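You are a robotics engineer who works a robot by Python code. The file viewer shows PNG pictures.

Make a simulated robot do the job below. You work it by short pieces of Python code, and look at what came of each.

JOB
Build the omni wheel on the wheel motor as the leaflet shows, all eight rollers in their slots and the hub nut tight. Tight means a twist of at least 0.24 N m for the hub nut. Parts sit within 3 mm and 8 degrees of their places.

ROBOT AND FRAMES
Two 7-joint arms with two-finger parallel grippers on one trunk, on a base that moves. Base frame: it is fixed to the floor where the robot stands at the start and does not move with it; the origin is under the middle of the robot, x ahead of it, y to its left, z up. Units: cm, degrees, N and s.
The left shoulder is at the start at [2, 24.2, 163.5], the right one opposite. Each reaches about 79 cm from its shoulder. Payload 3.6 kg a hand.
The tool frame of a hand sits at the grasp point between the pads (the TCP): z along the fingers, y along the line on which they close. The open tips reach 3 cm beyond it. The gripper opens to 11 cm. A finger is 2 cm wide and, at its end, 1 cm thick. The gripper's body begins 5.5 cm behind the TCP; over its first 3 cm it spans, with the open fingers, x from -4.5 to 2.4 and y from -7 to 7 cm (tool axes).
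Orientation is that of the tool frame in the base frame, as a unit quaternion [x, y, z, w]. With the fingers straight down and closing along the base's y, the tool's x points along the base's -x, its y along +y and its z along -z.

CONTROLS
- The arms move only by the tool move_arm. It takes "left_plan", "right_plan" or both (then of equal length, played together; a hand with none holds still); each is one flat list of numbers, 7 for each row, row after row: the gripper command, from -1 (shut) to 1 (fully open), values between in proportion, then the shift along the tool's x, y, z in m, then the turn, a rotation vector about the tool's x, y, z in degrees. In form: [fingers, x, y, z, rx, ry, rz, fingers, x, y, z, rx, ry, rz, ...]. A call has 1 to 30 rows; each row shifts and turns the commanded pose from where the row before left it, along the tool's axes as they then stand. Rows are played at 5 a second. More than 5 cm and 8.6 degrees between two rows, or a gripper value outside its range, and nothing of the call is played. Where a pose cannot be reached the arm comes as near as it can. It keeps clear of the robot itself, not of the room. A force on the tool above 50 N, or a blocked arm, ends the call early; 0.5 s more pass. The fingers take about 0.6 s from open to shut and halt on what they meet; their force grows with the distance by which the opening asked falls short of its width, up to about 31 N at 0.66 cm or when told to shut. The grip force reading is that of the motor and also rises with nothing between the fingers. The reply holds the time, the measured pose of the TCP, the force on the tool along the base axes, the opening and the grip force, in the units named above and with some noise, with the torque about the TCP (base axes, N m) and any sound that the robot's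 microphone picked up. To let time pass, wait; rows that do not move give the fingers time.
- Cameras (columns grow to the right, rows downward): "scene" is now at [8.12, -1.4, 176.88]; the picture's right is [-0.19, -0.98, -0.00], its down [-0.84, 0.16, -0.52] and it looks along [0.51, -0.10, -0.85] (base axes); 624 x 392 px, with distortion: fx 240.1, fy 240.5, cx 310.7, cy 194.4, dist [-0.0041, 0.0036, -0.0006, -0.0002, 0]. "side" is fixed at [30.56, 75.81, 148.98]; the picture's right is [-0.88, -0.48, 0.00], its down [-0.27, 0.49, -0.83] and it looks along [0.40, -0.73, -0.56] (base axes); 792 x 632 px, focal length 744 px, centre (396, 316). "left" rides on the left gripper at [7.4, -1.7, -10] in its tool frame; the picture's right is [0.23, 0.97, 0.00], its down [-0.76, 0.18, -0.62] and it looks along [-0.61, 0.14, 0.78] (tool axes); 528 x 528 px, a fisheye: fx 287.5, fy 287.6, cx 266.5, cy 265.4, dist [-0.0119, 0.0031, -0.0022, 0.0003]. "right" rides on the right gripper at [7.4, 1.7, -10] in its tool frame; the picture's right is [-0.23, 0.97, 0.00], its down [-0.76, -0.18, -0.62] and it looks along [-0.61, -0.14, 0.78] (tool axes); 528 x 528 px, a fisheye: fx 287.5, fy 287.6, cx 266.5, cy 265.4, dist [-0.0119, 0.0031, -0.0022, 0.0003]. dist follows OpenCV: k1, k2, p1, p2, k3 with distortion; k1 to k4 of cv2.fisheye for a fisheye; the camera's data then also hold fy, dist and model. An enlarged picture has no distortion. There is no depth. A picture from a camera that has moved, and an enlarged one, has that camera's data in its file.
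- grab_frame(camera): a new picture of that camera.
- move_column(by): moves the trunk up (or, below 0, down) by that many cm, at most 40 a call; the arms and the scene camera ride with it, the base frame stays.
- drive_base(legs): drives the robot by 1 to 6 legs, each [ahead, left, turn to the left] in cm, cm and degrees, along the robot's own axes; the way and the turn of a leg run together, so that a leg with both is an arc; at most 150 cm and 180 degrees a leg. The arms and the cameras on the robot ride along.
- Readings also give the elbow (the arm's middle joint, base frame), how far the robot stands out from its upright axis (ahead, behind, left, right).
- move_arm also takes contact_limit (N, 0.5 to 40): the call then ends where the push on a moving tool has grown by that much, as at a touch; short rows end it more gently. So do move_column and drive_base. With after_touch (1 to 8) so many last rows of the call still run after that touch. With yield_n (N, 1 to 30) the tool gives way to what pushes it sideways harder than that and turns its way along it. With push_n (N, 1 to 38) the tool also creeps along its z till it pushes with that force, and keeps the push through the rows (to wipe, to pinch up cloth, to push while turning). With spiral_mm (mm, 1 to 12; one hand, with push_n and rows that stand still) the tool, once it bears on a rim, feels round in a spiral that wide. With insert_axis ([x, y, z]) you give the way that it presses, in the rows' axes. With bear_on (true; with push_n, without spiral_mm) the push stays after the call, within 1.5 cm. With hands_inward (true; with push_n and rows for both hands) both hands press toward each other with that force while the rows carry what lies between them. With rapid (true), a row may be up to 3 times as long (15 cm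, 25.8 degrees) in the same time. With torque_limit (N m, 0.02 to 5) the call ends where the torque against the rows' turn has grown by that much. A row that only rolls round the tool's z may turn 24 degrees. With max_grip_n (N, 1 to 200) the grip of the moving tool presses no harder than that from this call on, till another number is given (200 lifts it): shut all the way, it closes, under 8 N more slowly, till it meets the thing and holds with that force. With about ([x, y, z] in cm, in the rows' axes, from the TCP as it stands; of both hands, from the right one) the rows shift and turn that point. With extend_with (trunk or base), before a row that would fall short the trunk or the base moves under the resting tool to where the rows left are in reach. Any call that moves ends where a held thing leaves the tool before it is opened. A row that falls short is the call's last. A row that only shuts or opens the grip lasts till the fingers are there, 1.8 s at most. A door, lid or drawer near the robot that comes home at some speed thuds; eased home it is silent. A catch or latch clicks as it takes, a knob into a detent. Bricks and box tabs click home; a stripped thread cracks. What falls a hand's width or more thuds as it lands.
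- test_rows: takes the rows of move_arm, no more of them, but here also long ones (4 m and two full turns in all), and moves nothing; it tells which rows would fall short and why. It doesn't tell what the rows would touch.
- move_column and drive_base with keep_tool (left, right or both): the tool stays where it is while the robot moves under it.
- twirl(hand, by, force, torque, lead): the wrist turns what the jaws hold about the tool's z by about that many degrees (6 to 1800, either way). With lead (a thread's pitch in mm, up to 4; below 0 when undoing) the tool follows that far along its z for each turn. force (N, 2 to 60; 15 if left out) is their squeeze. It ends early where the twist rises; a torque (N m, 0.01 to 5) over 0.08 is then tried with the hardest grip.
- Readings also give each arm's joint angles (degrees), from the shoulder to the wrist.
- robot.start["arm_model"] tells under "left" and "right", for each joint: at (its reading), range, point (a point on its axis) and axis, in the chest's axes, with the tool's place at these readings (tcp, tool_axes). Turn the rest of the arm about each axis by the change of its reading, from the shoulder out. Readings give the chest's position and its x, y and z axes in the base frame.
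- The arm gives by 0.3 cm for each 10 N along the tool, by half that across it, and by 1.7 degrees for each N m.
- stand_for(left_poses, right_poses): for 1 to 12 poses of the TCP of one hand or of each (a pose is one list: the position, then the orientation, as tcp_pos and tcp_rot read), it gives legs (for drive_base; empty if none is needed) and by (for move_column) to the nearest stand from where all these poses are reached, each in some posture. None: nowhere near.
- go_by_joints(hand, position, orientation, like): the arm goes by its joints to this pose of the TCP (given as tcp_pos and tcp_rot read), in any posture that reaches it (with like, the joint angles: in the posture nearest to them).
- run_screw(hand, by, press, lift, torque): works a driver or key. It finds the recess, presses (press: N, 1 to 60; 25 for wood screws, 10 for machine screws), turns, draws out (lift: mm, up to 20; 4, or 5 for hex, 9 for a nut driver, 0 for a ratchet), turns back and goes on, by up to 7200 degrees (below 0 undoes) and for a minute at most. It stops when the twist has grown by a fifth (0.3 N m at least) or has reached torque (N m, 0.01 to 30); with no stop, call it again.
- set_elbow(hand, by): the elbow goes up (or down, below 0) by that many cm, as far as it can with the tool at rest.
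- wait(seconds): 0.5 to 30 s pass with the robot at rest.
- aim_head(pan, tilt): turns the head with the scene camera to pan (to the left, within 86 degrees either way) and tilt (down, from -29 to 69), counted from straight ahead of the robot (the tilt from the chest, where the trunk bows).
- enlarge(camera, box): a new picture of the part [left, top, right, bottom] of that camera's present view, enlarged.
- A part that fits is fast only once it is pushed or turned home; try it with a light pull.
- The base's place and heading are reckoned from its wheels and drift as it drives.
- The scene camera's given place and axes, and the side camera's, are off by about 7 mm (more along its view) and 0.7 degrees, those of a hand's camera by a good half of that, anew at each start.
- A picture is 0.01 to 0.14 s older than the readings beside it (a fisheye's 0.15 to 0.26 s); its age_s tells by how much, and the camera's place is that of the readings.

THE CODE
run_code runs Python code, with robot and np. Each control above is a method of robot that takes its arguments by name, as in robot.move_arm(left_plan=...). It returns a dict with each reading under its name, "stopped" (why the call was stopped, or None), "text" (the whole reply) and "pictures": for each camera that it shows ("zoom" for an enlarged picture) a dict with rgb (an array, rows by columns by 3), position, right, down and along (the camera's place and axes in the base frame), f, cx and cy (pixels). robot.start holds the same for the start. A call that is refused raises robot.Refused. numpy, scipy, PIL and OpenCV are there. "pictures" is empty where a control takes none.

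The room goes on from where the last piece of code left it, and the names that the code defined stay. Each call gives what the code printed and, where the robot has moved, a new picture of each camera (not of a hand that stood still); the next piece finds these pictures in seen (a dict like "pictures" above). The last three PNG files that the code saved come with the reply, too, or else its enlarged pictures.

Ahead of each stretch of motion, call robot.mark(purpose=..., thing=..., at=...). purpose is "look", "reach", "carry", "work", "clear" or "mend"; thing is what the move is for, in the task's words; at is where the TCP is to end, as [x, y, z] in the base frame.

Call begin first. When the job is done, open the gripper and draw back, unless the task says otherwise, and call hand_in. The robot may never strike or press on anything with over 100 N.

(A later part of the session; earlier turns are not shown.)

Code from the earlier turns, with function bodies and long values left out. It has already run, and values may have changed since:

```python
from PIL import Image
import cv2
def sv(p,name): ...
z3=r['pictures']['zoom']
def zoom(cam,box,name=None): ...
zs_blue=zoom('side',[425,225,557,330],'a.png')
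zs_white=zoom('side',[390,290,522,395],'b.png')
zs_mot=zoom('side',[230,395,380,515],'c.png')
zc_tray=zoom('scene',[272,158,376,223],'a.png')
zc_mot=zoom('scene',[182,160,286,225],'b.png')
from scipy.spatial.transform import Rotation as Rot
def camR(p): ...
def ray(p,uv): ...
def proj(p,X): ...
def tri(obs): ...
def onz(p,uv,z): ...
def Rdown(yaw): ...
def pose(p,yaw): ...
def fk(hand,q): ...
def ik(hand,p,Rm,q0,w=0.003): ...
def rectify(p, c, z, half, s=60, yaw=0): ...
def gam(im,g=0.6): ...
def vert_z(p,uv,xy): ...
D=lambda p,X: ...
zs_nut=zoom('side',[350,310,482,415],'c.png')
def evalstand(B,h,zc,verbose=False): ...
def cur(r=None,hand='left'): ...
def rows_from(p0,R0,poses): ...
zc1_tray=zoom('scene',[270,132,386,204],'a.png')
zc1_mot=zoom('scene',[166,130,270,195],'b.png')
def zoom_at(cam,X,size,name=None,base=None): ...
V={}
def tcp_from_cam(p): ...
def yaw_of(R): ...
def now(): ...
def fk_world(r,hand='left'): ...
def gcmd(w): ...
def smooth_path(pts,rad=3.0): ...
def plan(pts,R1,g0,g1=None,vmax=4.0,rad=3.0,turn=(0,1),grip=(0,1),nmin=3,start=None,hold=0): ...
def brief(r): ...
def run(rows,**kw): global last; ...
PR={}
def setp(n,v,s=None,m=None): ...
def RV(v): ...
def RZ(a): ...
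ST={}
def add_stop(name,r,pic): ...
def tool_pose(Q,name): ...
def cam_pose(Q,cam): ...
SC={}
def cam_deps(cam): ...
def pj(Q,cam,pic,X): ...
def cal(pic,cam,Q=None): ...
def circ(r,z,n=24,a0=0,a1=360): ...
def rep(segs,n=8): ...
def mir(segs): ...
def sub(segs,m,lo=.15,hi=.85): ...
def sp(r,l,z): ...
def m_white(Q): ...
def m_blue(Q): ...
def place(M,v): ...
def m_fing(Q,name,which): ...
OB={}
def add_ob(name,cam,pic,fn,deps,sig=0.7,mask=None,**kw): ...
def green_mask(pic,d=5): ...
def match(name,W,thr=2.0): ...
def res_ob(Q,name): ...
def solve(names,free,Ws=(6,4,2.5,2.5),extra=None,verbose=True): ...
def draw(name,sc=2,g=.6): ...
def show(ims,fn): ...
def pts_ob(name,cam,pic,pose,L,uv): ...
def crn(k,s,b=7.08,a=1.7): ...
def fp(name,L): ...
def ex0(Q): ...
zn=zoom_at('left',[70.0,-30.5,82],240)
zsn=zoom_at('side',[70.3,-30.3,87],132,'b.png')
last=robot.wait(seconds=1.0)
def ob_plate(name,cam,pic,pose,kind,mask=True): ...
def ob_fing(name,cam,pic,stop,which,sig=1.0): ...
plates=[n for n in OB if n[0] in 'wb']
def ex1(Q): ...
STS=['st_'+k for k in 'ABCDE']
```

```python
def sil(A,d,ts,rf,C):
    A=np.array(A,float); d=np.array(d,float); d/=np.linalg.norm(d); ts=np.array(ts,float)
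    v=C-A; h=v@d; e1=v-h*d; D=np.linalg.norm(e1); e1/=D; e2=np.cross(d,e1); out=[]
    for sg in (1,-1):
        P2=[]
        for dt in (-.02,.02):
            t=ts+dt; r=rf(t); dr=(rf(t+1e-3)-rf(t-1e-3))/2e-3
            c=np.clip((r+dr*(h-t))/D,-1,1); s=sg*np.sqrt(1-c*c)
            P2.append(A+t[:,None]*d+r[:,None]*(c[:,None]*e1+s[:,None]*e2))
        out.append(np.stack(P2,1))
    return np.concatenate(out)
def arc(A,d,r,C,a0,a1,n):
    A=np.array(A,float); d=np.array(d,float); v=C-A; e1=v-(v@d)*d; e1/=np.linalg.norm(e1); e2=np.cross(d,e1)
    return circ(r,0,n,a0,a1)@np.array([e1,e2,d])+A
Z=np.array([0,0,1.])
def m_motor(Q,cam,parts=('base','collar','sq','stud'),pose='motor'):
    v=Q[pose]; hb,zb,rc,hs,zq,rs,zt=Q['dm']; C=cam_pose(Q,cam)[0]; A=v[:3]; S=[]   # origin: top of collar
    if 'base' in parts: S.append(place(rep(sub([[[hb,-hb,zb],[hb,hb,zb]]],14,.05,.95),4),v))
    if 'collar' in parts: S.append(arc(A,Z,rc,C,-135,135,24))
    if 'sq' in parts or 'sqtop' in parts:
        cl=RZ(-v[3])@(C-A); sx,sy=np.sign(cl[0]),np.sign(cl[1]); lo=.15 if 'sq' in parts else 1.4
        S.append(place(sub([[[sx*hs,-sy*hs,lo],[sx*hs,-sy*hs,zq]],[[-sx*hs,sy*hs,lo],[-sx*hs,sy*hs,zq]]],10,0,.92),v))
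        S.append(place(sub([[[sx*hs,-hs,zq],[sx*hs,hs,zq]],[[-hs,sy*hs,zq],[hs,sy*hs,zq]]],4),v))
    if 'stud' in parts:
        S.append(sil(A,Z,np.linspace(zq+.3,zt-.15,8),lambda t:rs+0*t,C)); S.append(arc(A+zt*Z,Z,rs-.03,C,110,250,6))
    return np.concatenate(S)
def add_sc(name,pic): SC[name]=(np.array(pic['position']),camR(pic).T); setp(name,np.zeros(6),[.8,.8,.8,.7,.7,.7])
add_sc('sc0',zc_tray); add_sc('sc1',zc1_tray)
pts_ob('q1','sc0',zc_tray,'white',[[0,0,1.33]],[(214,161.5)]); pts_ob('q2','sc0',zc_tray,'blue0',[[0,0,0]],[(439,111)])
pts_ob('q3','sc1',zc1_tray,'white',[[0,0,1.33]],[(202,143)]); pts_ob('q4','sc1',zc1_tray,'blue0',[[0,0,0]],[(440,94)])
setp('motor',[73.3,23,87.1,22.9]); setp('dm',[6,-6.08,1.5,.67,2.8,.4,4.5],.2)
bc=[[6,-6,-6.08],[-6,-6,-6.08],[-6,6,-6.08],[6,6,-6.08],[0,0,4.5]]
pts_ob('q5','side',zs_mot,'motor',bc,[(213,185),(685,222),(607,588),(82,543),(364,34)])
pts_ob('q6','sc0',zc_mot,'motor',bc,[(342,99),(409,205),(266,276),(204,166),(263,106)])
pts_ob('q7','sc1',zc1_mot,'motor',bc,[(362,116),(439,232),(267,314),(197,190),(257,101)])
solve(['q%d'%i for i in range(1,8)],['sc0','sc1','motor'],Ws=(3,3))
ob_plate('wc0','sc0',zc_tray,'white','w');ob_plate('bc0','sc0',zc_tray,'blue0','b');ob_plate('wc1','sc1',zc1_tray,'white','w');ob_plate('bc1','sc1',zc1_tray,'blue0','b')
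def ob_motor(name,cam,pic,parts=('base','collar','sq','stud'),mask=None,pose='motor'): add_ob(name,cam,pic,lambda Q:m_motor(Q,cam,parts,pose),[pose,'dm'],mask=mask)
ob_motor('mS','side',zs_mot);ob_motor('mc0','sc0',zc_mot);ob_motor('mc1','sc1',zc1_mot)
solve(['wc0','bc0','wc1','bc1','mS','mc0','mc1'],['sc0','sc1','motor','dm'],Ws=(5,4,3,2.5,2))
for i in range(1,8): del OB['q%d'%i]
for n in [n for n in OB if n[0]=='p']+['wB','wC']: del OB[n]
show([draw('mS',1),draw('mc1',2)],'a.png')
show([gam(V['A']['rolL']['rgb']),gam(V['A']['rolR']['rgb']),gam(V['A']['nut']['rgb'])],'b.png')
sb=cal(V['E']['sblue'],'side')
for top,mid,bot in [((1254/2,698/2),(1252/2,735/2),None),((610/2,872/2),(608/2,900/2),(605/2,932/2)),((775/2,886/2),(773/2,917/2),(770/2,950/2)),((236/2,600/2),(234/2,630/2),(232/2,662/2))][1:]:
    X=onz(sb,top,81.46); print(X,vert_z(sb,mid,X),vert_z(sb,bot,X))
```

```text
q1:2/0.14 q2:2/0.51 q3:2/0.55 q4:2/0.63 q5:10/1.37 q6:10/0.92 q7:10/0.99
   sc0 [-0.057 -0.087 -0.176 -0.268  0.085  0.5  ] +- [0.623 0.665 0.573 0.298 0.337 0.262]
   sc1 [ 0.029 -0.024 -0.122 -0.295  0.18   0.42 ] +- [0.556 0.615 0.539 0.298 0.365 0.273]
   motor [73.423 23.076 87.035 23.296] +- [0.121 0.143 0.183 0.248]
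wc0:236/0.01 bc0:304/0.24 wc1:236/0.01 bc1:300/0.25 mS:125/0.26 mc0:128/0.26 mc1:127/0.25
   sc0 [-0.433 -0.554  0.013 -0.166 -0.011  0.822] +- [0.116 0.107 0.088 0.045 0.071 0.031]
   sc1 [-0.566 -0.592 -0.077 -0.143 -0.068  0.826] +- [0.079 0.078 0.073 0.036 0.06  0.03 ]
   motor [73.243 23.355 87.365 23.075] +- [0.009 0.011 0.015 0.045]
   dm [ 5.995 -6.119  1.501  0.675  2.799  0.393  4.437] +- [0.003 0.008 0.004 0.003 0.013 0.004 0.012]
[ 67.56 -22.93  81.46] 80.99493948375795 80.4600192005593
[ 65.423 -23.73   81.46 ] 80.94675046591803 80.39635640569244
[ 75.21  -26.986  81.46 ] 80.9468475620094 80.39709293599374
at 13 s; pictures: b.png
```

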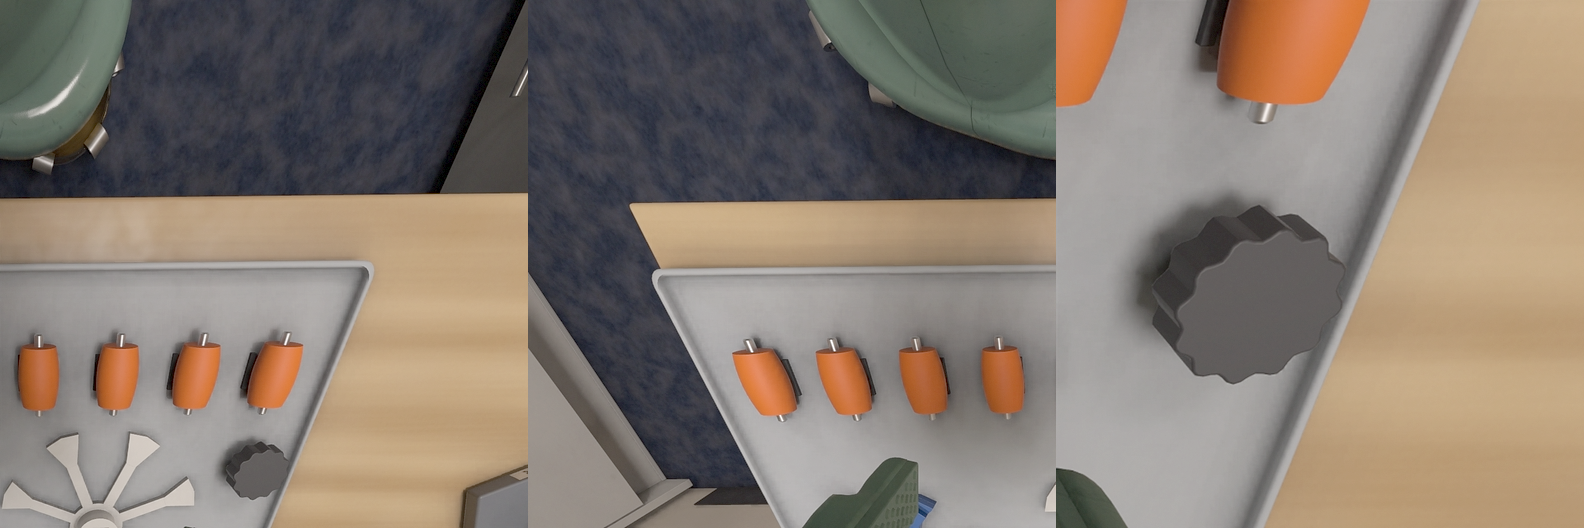

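```python
def show(ims,fn):
    h=max(i.shape[0] for i in ims); im=np.hstack([np.pad(i,((0,h-i.shape[0]),(0,0),(0,0))) for i in ims])
    if im.shape[1]>1900: im=cv2.resize(im,None,fx=1900/im.shape[1],fy=1900/im.shape[1],interpolation=cv2.INTER_AREA)
    Image.fromarray(im).save(fn)
def roller_edges(Q,A,d,C):
    r0,r1,hl,rp,hp=Q['dr']; rf=lambda t:r0-(r0-r1)*(t/hl)**2; S=[sil(A,d,np.linspace(-hl*.9,hl*.9,13),rf,C)]; h=(C-A)@d
    for sg in (1,-1):
        if sg*h>hl+.5: S.append(arc(A+sg*hl*d,d,r1,C,-120,120,12)); t0=hl+.2
        else: S.append(arc(A+sg*hl*d,d,r1,C,-60,60,12)); t0=hp-.25
        S.append(sil(A,d,sg*np.linspace(t0,hp-.08,3),lambda t:rp+0*t,C))
    return np.concatenate(S)
def rdir(v): return RZ(v[3])@RV([0,v[4],0])@[1,0,0]
def ob_roller(name,cam,pic,pose,mask=True): add_ob(name,cam,pic,lambda Q:roller_edges(Q,Q[pose][:3],rdir(Q[pose]),cam_pose(Q,cam)[0]),[pose,'dr'],mask=green_mask(pic,2) if mask else None)
setp('dr',[1.2,.95,1.55,.2,2.15],.2)
zs_rL=zoom_at('side',[58.9,-8.3,81.8],132); zs_rR=zoom_at('side',[56.6,-26.3,81.8],132)
hc=[(277,375),(197,375),(117,376),(39,377),(1003-528,380),(924-528,381),(844-528,382),(765-528,382)]
sc_=[(407,474),(451,430),(492,386),(531,346),(568,307),(603,271),(636,237),(668,204)]
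for i in range(8):
    pic=V['A']['rolL' if i<4 else 'rolR']; X,e=tri([(cal(pic,'A'),hc[i]),(cal(z3,'side'),sc_[i])])
    setp('r%d'%i,list(X)+[-6.6,0],[1,1,1,5,.2])
    ob_roller('rA%d'%i,'A',pic,'r%d'%i); ob_roller('rS%d'%i,'side',zs_rL if i<4 else zs_rR,'r%d'%i)
solve(['rA%d'%i for i in range(8)]+['rS%d'%i for i in range(8)],['r%d'%i for i in range(8)]+['dr'],Ws=(5,4,3,2.5,2))
def disc_edges(Q,A,d,C):
    ro,ri,h=Q['dwa']; return np.concatenate([arc(A,d,ro,C,-180,180,32),arc(A,d,ri,C,-180,180,14),arc(A-h*d,d,ro,C,-70,70,12)])
X,e=tri([(cal(zs_nut,'side'),(149,155)),(cal(V['D']['white'],'D'),(217,485))]); print(X,e)
setp('washer',X); setp('dwa',[1.5,.5,.8],.3)
for nm,cam,pic in [('aS','side',zs_nut),('aE','E',V['E']['white']),('aA','A',V['A']['washer'])]:
    add_ob(nm,cam,pic,lambda Q,cam=cam:disc_edges(Q,Q['washer'],Z,cam_pose(Q,cam)[0]),['washer','dwa'],mask=green_mask(pic))
solve(['aS','aE','aA'],['washer','dwa'],Ws=(6,4,3,2))
X,e=tri([(cal(zs_nut,'side'),(583,353)),(cal(V['A']['nut'],'A'),(1262-1056,308))]); print('nut top',X,e); NUT=X
sn=cal(zs_white,'side'); Y=onz(sn,(343,518),X[2]); print(Y,vert_z(sn,(343,562),Y), 'brass bottom front',onz(sn,(341,574),80.37))
show([draw('rS0',1),draw('rA0',2)[400:1056]],'a.png'); show([draw('aS',1),draw('mS',1)],'b.png')
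```

```text
rA0:61/0.23 rA1:61/0.26 rA2:62/0.25 rA3:62/0.32 rA4:62/0.41 rA5:62/0.25 rA6:62/0.24 rA7:62/0.18 rS0:59/0.24 rS1:60/0.24 rS2:60/0.19 rS3:61/0.23 rS4:61/0.24 rS5:60/0.25 rS6:61/0.25 rS7:62/0.19
   r0 [59.923 -1.39  81.497 -6.249 -0.019] +- [0.004 0.005 0.005 0.17  0.138]
   r1 [59.438 -5.983 81.494 -6.189 -0.01 ] +- [0.005 0.006 0.005 0.185 0.144]
   r2 [ 58.948 -10.568  81.497  -6.245  -0.061] +- [0.005 0.006 0.006 0.197 0.148]
   r3 [ 58.454 -15.142  81.512  -6.112  -0.079] +- [0.005 0.007 0.007 0.214 0.153]
   r4 [ 57.962 -19.72   81.523  -6.236  -0.009] +- [0.005 0.009 0.008 0.228 0.156]
   r5 [ 57.471 -24.285  81.536  -6.016   0.009] +- [0.005 0.01  0.008 0.243 0.16 ]
   r6 [ 56.982 -28.872  81.539  -6.036   0.013] +- [0.006 0.012 0.01  0.257 0.162]
   r7 [ 56.488 -33.43   81.556  -6.263  -0.036] +- [0.006 0.014 0.011 0.263 0.163]
   dr [1.2   0.977 1.604 0.128 2.155] +- [0.002 0.002 0.002 0.002 0.2  ]
[80.039 -4.991 81.179] [0.01, 0.01]
aS:58/0.26 aE:55/0.23 aA:43/0.32
   washer [80.079 -5.027 81.158] +- [0.004 0.003 0.004]
   dwa [1.499 0.556 0.8  ] +- [0.003 0.004 0.006]
nut top [65.729 -1.257 82.756] [0.0, 0.0]
[64.976  0.277 82.756] 81.42674338509356 brass bottom front [65.306 -0.494 80.37 ]
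at 13 s; pictures: a.png, b.png
```

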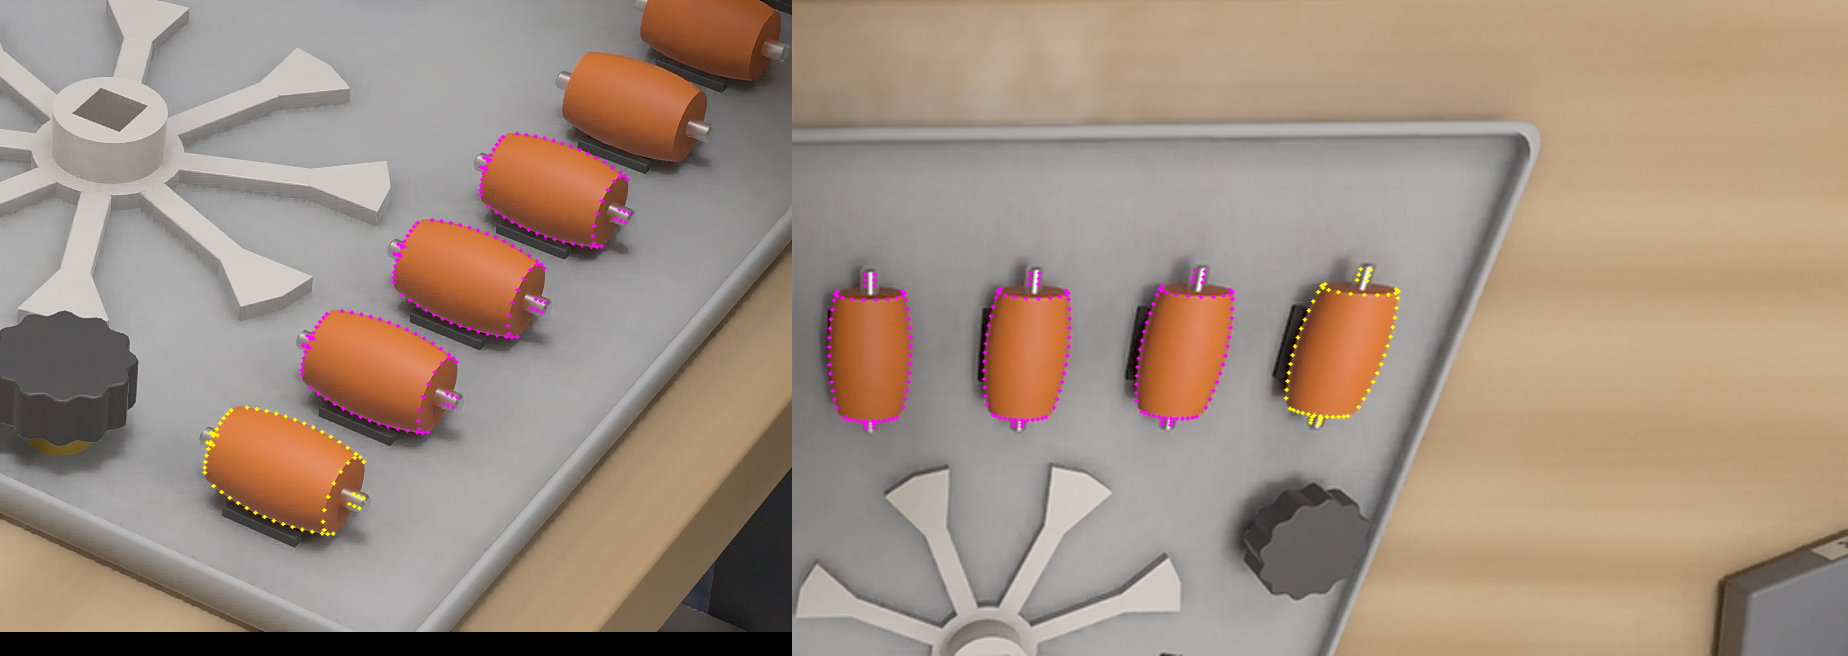

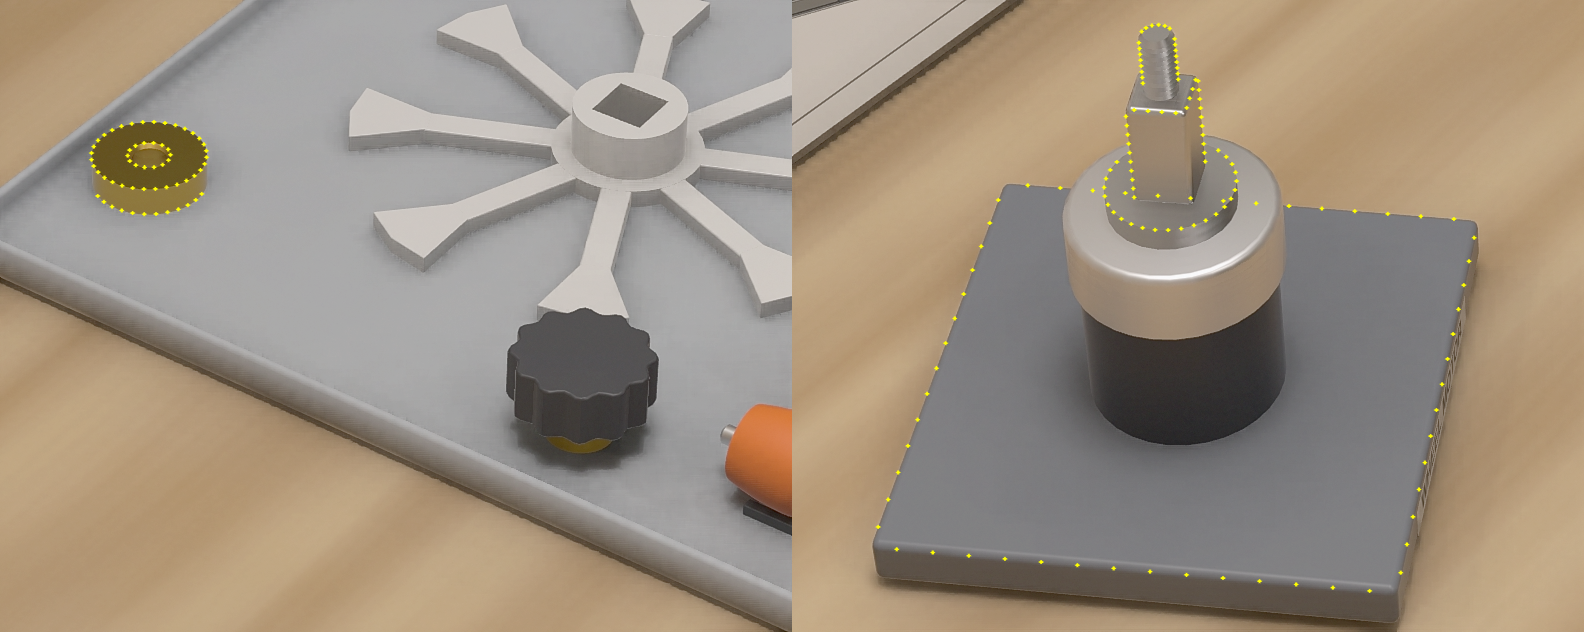

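```python
def roller_edges(Q,A,d,C):
    r0,r1,hl,rp,hp=Q['dr']; rf=lambda t:r0-(r0-r1)*(t/hl)**2; S=[sil(A,d,np.linspace(-hl*.9,hl*.9,13),rf,C)]; h=(C-A)@d
    for sg in (1,-1):
        a=120 if sg*h>hl+.5 else 60
        S.append(arc(A+sg*hl*d,d,r1,C,-a,a,12))
    return np.concatenate(S)
def vstart(name):
    p,R=tool_pose(PR,name); return p,Rot.from_matrix(R)
b=PR['blue1']; tgt=np.array([b[0],b[1],83.58])
robot.mark(purpose='reach',thing='blue wheel plate',at=tgt.round(2).tolist())
rows=plan([tgt+[0,0,2.6],tgt],Rdown(b[3]),gcmd(9.2),start=vstart('E'),vmax=2.0,rad=1.5,hold=1)
print(robot.test_rows(left_plan=rows)['text'])
run(rows)
V['F']=dict(r=last,blue=zoom_at('left',[68.2,-30.3,81.3],280),sblue=zoom_at('side',[68.7,-30.3,83],132))
add_stop('F',last,V['F']['blue'])
ob_plate('bF','F',V['F']['blue'],'blue1','b')
solve(['bF'],['st_F'],Ws=(8,5,3,2))
print(vstart('F')[0],yaw_of(vstart('F')[1]))
setp('tmp',PR['blue1']); ob_plate('tmp','side',V['F']['sblue'],'tmp','b'); solve(['tmp'],['tmp'],Ws=(4,2))
show([draw('bF',1),draw('tmp',1)],'a.png')
```

```text
every row is in reach
t 14.6 stopped None | tcp [68.73, -30.34, 83.51] cam-tcp [ 68.7  -30.3   83.58] ypr [-5.12  0.13  0.37] | F [-0.1, -0.5, 0.3] T [0.0, 0.0, 0.01] w 9.19 gf 0.0 | q [34.9, -10.5, -17.5, 64.1, 40.1, -118.7, 75.5] chest [21.99, -21.37, 127.42]
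   > left joints allow a turn about the tool's z of: [260.0, -30.0]
bF:252/0.25
   st_F [-0.05   0.092  0.002 -0.116 -0.004  0.477] +- [0.003 0.003 0.005 0.052 0.052 0.029]
[ 68.666 -30.226  83.547] [-4.602  0.114  0.242]
tmp:262/0.24
   tmp [ 68.699 -30.314  81.466  -4.993] +- [0.015 0.041 0.026 0.035]
at 15 s; pictures: scene, left, side, a.png
```

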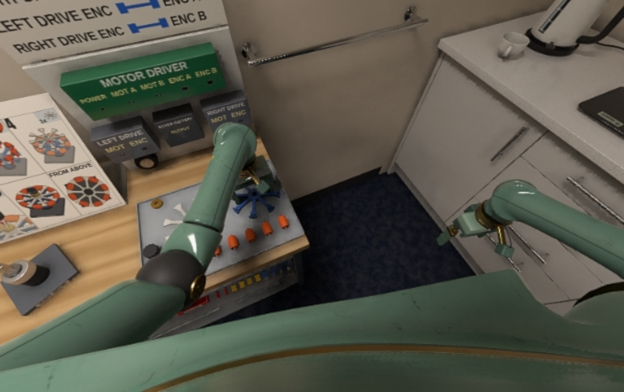

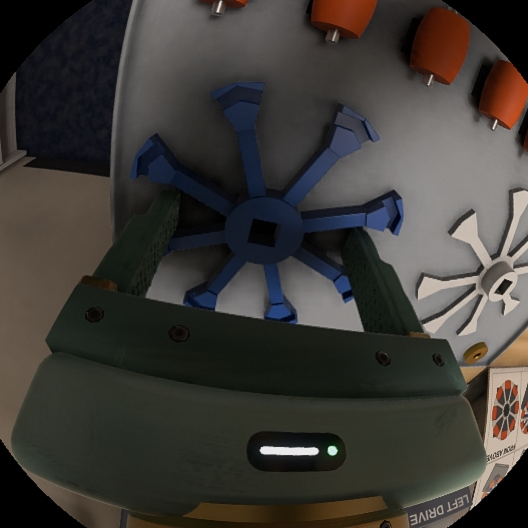

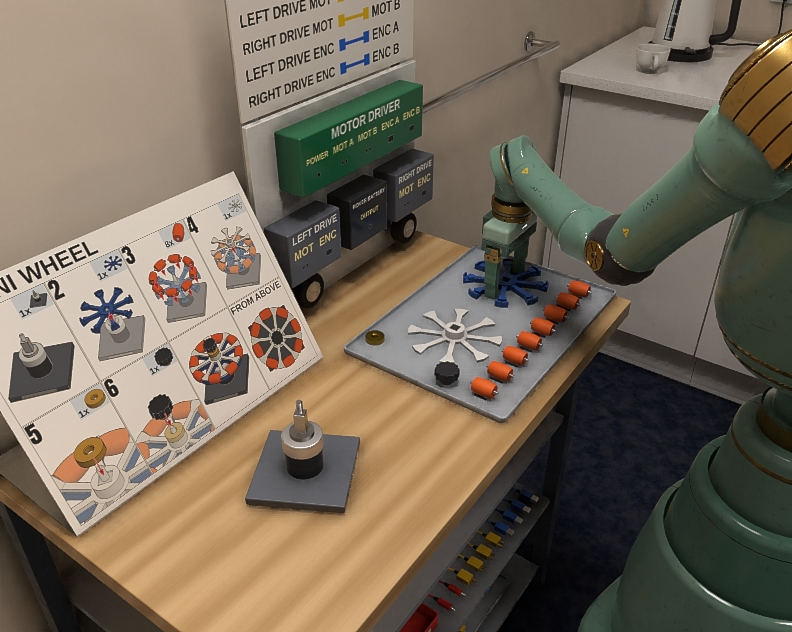

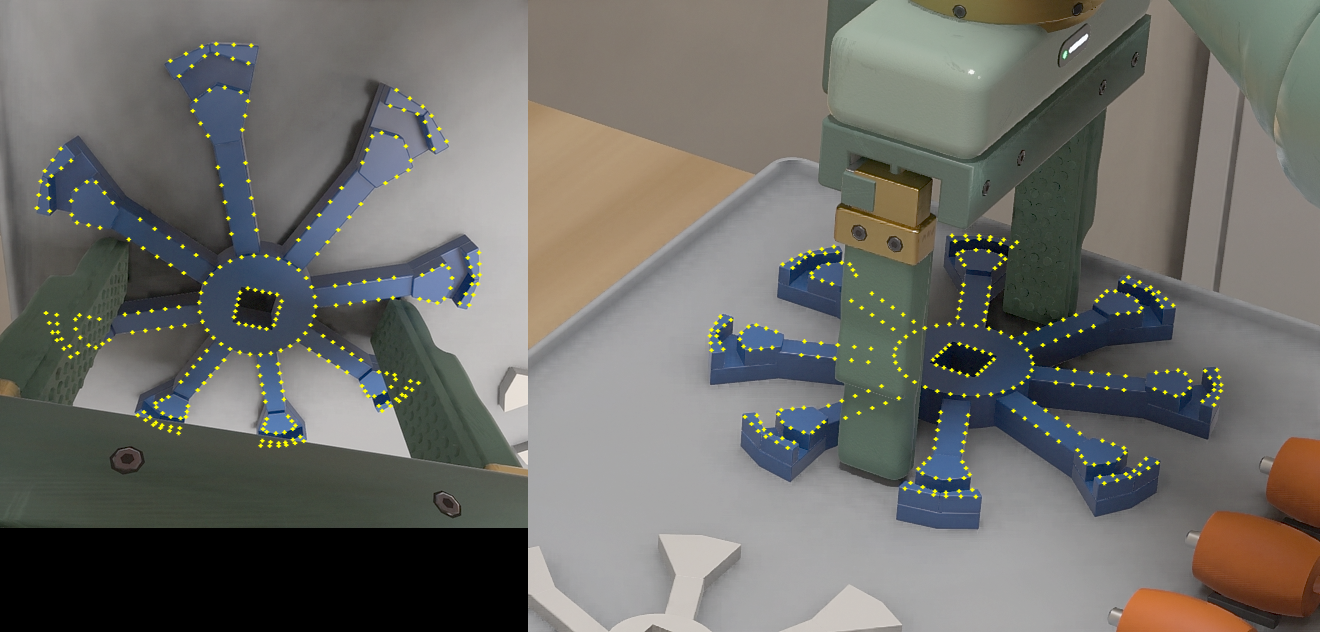

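```python
robot.mark(purpose='reach',thing='blue wheel plate',at=tgt.round(2).tolist())
run([-1,0,0,0,0,0,0],max_grip_n=22)
def add_stop(name,r,pic):
    pc,Rc=tcp_from_cam(pic); pr,Rr=cur(r); pf,Rf=fk_world(r)
    ST[name]=dict(p=(pc+pr)/2,R=Rot.concatenate([Rc,Rr]).mean().as_matrix(),w=r['left_gripper_width'],pc=pc,pr=pr,pf=pf,Rc=Rc,Rr=Rr,Rf=Rf)
    setp('st_'+name,np.zeros(6),[.08,.08,.08,.15,.15,.25])
V['G']=dict(r=last,blue=zoom_at('left',[68.2,-30.3,81.3],280),sblue=zoom_at('side',[68.7,-30.3,83],132))
add_stop('G',last,V['G']['blue'])
setp('blueG',list(PR['blue1'])+[0,0]); ob_plate('bG','G',V['G']['blue'],'blueG','b'); ob_plate('bSG','side',V['G']['sblue'],'blueG','b')
PR['st_G'][:3]=vstart('F')[0]-ST['G']['p']
solve(['bG','bSG'],['st_G','blueG'],Ws=(8,5,3,2))
def Rpose(v): return RZ(v[3]) if len(v)==4 else RV([v[4],v[5],0])@RZ(v[3])
DOWN=Rdown(0).as_matrix()
def in_hand(stop,pose):
    p,R=tool_pose(PR,stop); v=PR[pose]; return R.T@(v[:3]-p),R.T@Rpose(v)
t,Rr=in_hand('G','blueG'); print(t,Rot.from_matrix(DOWN@Rr).as_euler('zyx',degrees=True))
show([draw('bG',1),draw('bSG',1)],'a.png')
M=PR['motor']; p0=vstart('G')[0]
rows=plan([p0+[0,0,7],[M[0]-1,M[1]-14,96.6],[M[0],M[1],96.3],[M[0],M[1],95.5]],Rdown(M[3]),-1,start=vstart('G'),vmax=4.5,rad=[4.5,8,1.5],turn=(.1,.9),hold=1)
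print(len(rows)//7,robot.test_rows(left_plan=rows)['text'])
```

```text
t 19.7 stopped None | tcp [68.69, -30.34, 83.48] cam-tcp [ 68.66 -30.3   83.55] ypr [-5.17  0.22  0.48] | F [0.2, -0.7, -1.5] T [0.05, 0.0, -0.02] w 6.74 gf 20.5 | q [34.9, -10.6, -17.5, 64.1, 40.1, -118.8, 75.5] chest [22.01, -21.37, 127.42]
   > left joints allow a turn about the tool's z of: [260.0, -30.0]
bG:238/0.25 bSG:246/0.24
   st_G [ 0.008  0.031 -0.022 -0.019 -0.016  0.123] +- [0.015 0.041 0.027 0.075 0.074 0.051]
   blueG [ 68.696 -30.282  81.467  -4.985   0.045   0.038] +- [0.015 0.041 0.026 0.04  0.032 0.032]
[-0.02  -0.008  2.026] [ 0.054 -0.136 -0.339]
17 every row is in reach
at 21 s; pictures: scene, left, side, a.png
```

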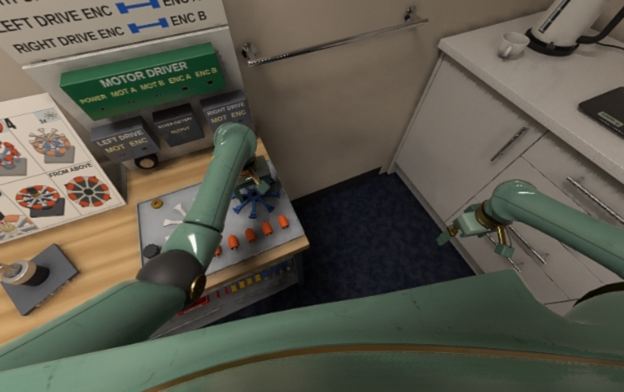

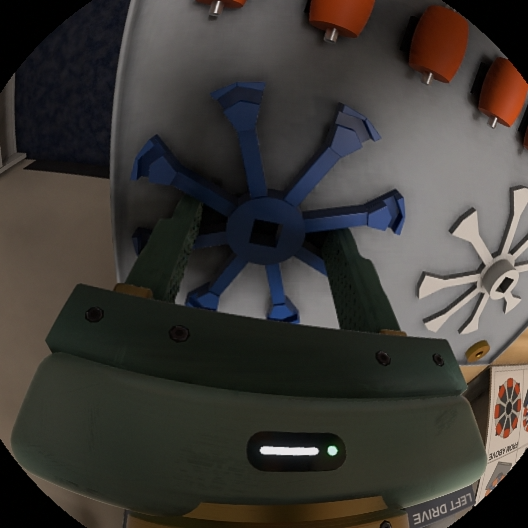

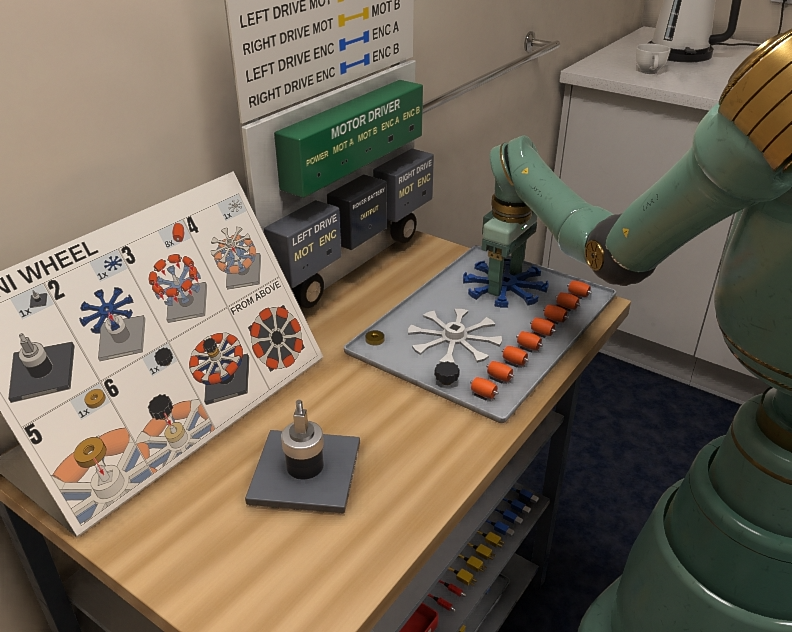

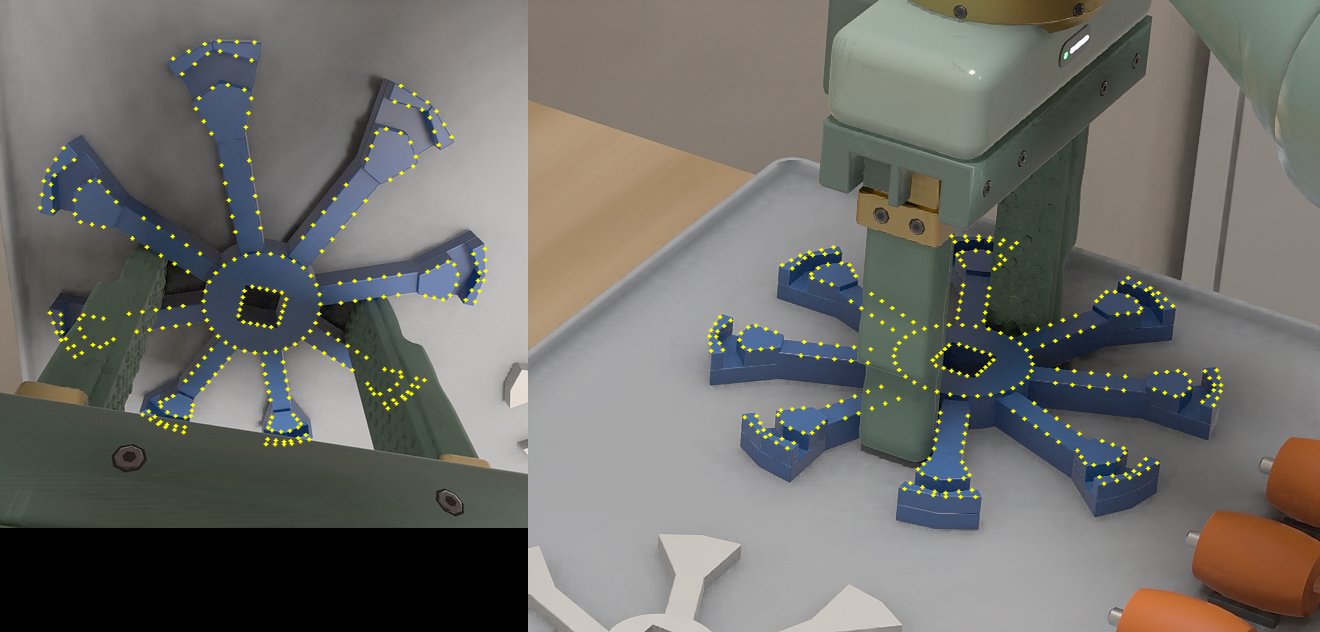

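```python
CMD=(tgt.copy(),Rdown(b[3]))
tgt=np.array([M[0],M[1],95.5])
rows=plan([CMD[0]+[0,0,7],[M[0]-1,M[1]-14,96.6],[M[0],M[1],96.3],tgt],Rdown(M[3]),-1,start=CMD,vmax=4.2,rad=[4.5,8,1.5],turn=(.1,.9),hold=1)
robot.mark(purpose='carry',thing='blue wheel plate',at=tgt.round(2).tolist())
run(rows); CMD=(tgt.copy(),Rdown(M[3]))
V['H']=dict(r=last,blue=zoom_at('left',tgt+[-1,-.4,-3],290,'a.png'),mot=zoom_at('left',[M[0],M[1],89],90,'b.png'),side=zoom_at('side',[M[0],M[1],90.5],180,'c.png'))
add_stop('H',last,V['H']['blue'])
```

```text
t 25.7 stopped None | tcp [73.08, 23.48, 95.39] cam-tcp [73.05 23.52 95.57] ypr [23.29  0.08  0.34] | F [-0.3, 0.3, -1.2] T [0.0, 0.04, 0.02] w 6.73 gf 20.6 | q [14.2, 83.4, -25.9, 83.9, 110.3, -87.3, 65.6] chest [22.01, -21.31, 127.46]
   > left joints allow a turn about the tool's z of: [240.0, -100.0]
at 26 s; pictures: scene, left, side, a.png, b.png, c.png
```

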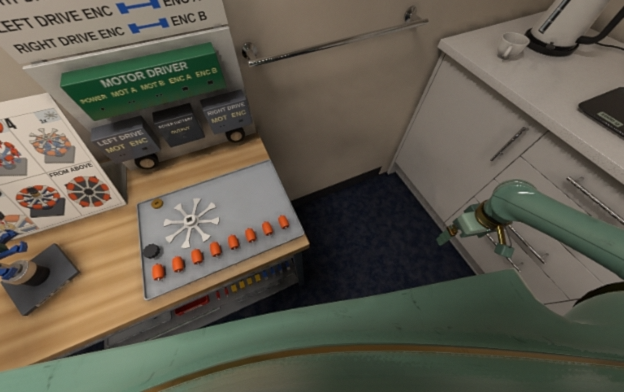

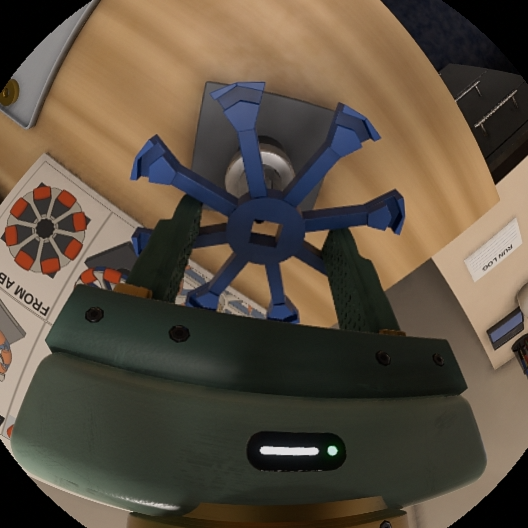

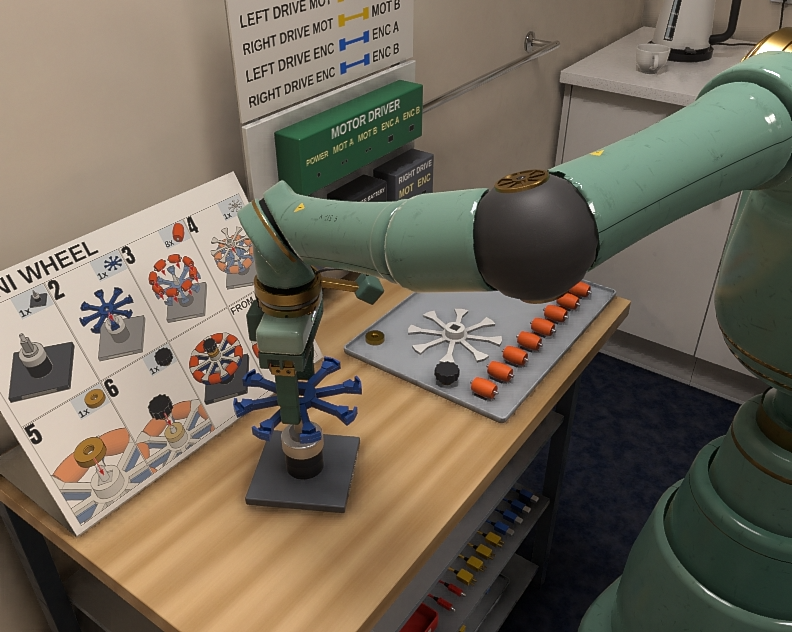

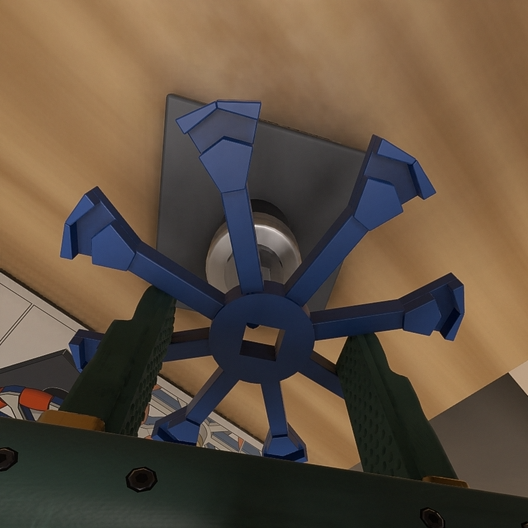

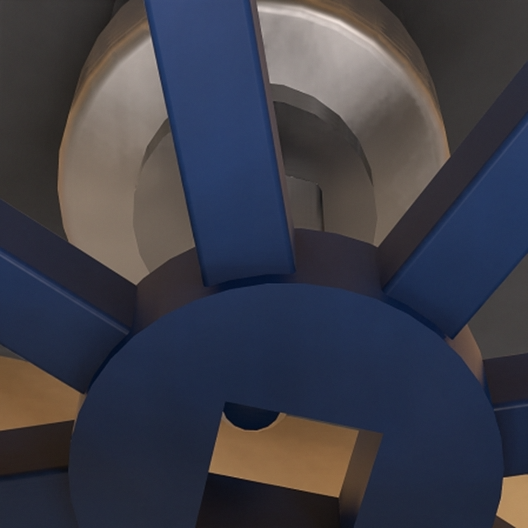

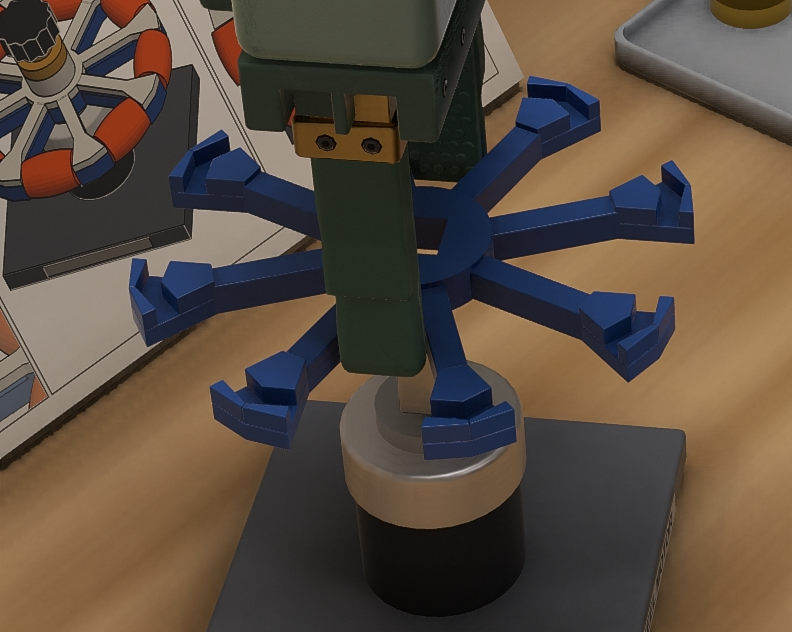

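```python
def blue_mask(pic,d=4):
    a=cv2.GaussianBlur(pic['rgb'],(0,0),1.0).astype(float); m=(a[...,2]>a[...,0]*1.15+2)
    m=cv2.morphologyEx(m.astype(np.uint8),cv2.MORPH_OPEN,np.ones((3,3),np.uint8)); return cv2.dilate(m,np.ones((2*d+1,2*d+1),np.uint8))>0
def plate_mask(pic,cam,pose,th=1.1,d=3,boss=None):
    m=np.zeros(pic['rgb'].shape[:2],np.uint8); polys=[]
    for k in range(8):
        for poly in ([sp(1.5,.4,0),sp(5.3,.4,0),sp(5.3,-.4,0),sp(1.5,-.4,0)],[sp(5.2,.4,0),[7.12,1.7,0],sp(7.45,0,0),RZ(45)@[7.12,-1.7,0],sp(5.2,-.4,0)]):
            polys.append(np.array(poly)@RZ(45*k).T)
    polys.append(circ(2,0).mean(1)); polys=[np.vstack([q,q-[0,0,th]]) for q in polys]
    if boss: polys.append(np.vstack([circ(1.5,0).mean(1),circ(1.5,boss).mean(1)]))
    for q in polys:
        uv=pj(PR,cam,pic,place(q,PR[pose])); cv2.fillConvexPoly(m,cv2.convexHull(np.clip(uv,-5000,5000).round().astype(np.int32)),1)
    return cv2.dilate(m,np.ones((2*d+1,2*d+1),np.uint8))>0
def held_guess(stop,t,Rr):
    p,R=tool_pose(PR,stop); Rw=R@Rr; yaw=np.degrees(np.arctan2(Rw[1,0],Rw[0,0])); rv=Rot.from_matrix(Rw@RZ(-yaw)).as_rotvec(degrees=True)
    return list(p+R@t)+[yaw,rv[0],rv[1]]
setp('blueH',held_guess('H',t,Rr)); ob_plate('bH','H',V['H']['blue'],'blueH','b'); ob_plate('bSH','side',V['H']['side'],'blueH','b')
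solve(['bH'],['blueH'],Ws=(6,3),verbose=False); t,Rr=in_hand('H','blueH')
solve(['bSH'],['blueH'],Ws=(12,8,5,3,2))
PR['st_H'][:3]+=PR['blueH'][:3]-np.array(held_guess('H',t,Rr)[:3])
solve(['bH','bSH'],['blueH','st_H'],Ws=(6,4,2))
ob_motor('mH','H',V['H']['blue'],('base',),mask=plate_mask(V['H']['blue'],'H','blueH')|green_mask(V['H']['blue']))
ob_motor('mH2','H',V['H']['mot'],('collar','sq','stud'),mask=plate_mask(V['H']['mot'],'H','blueH'))
ob_motor('mSH','side',V['H']['side'],('base','collar'),mask=plate_mask(V['H']['side'],'side','blueH')|green_mask(V['H']['side']))
show([draw('mH',2),draw('mH2',2)],'a.png'); show([draw('mSH',2)],'b.png'); print(PR['motor'])
```

```text
bSH:240/0.25
   blueH [73.027 23.567 93.453 23.375 -0.053 -0.035] +- [0.018 0.022 0.023 0.034 0.037 0.038]
bH:229/0.25 bSH:240/0.24
   blueH [73.036 23.556 93.441 23.372 -0.065 -0.048] +- [0.016 0.02  0.021 0.033 0.036 0.036]
   st_H [-0.032  0.068 -0.013  0.002  0.048  0.041] +- [0.016 0.02  0.022 0.084 0.082 0.049]
[73.243 23.355 87.365 23.075]
at 26 s; pictures: a.png, b.png
```

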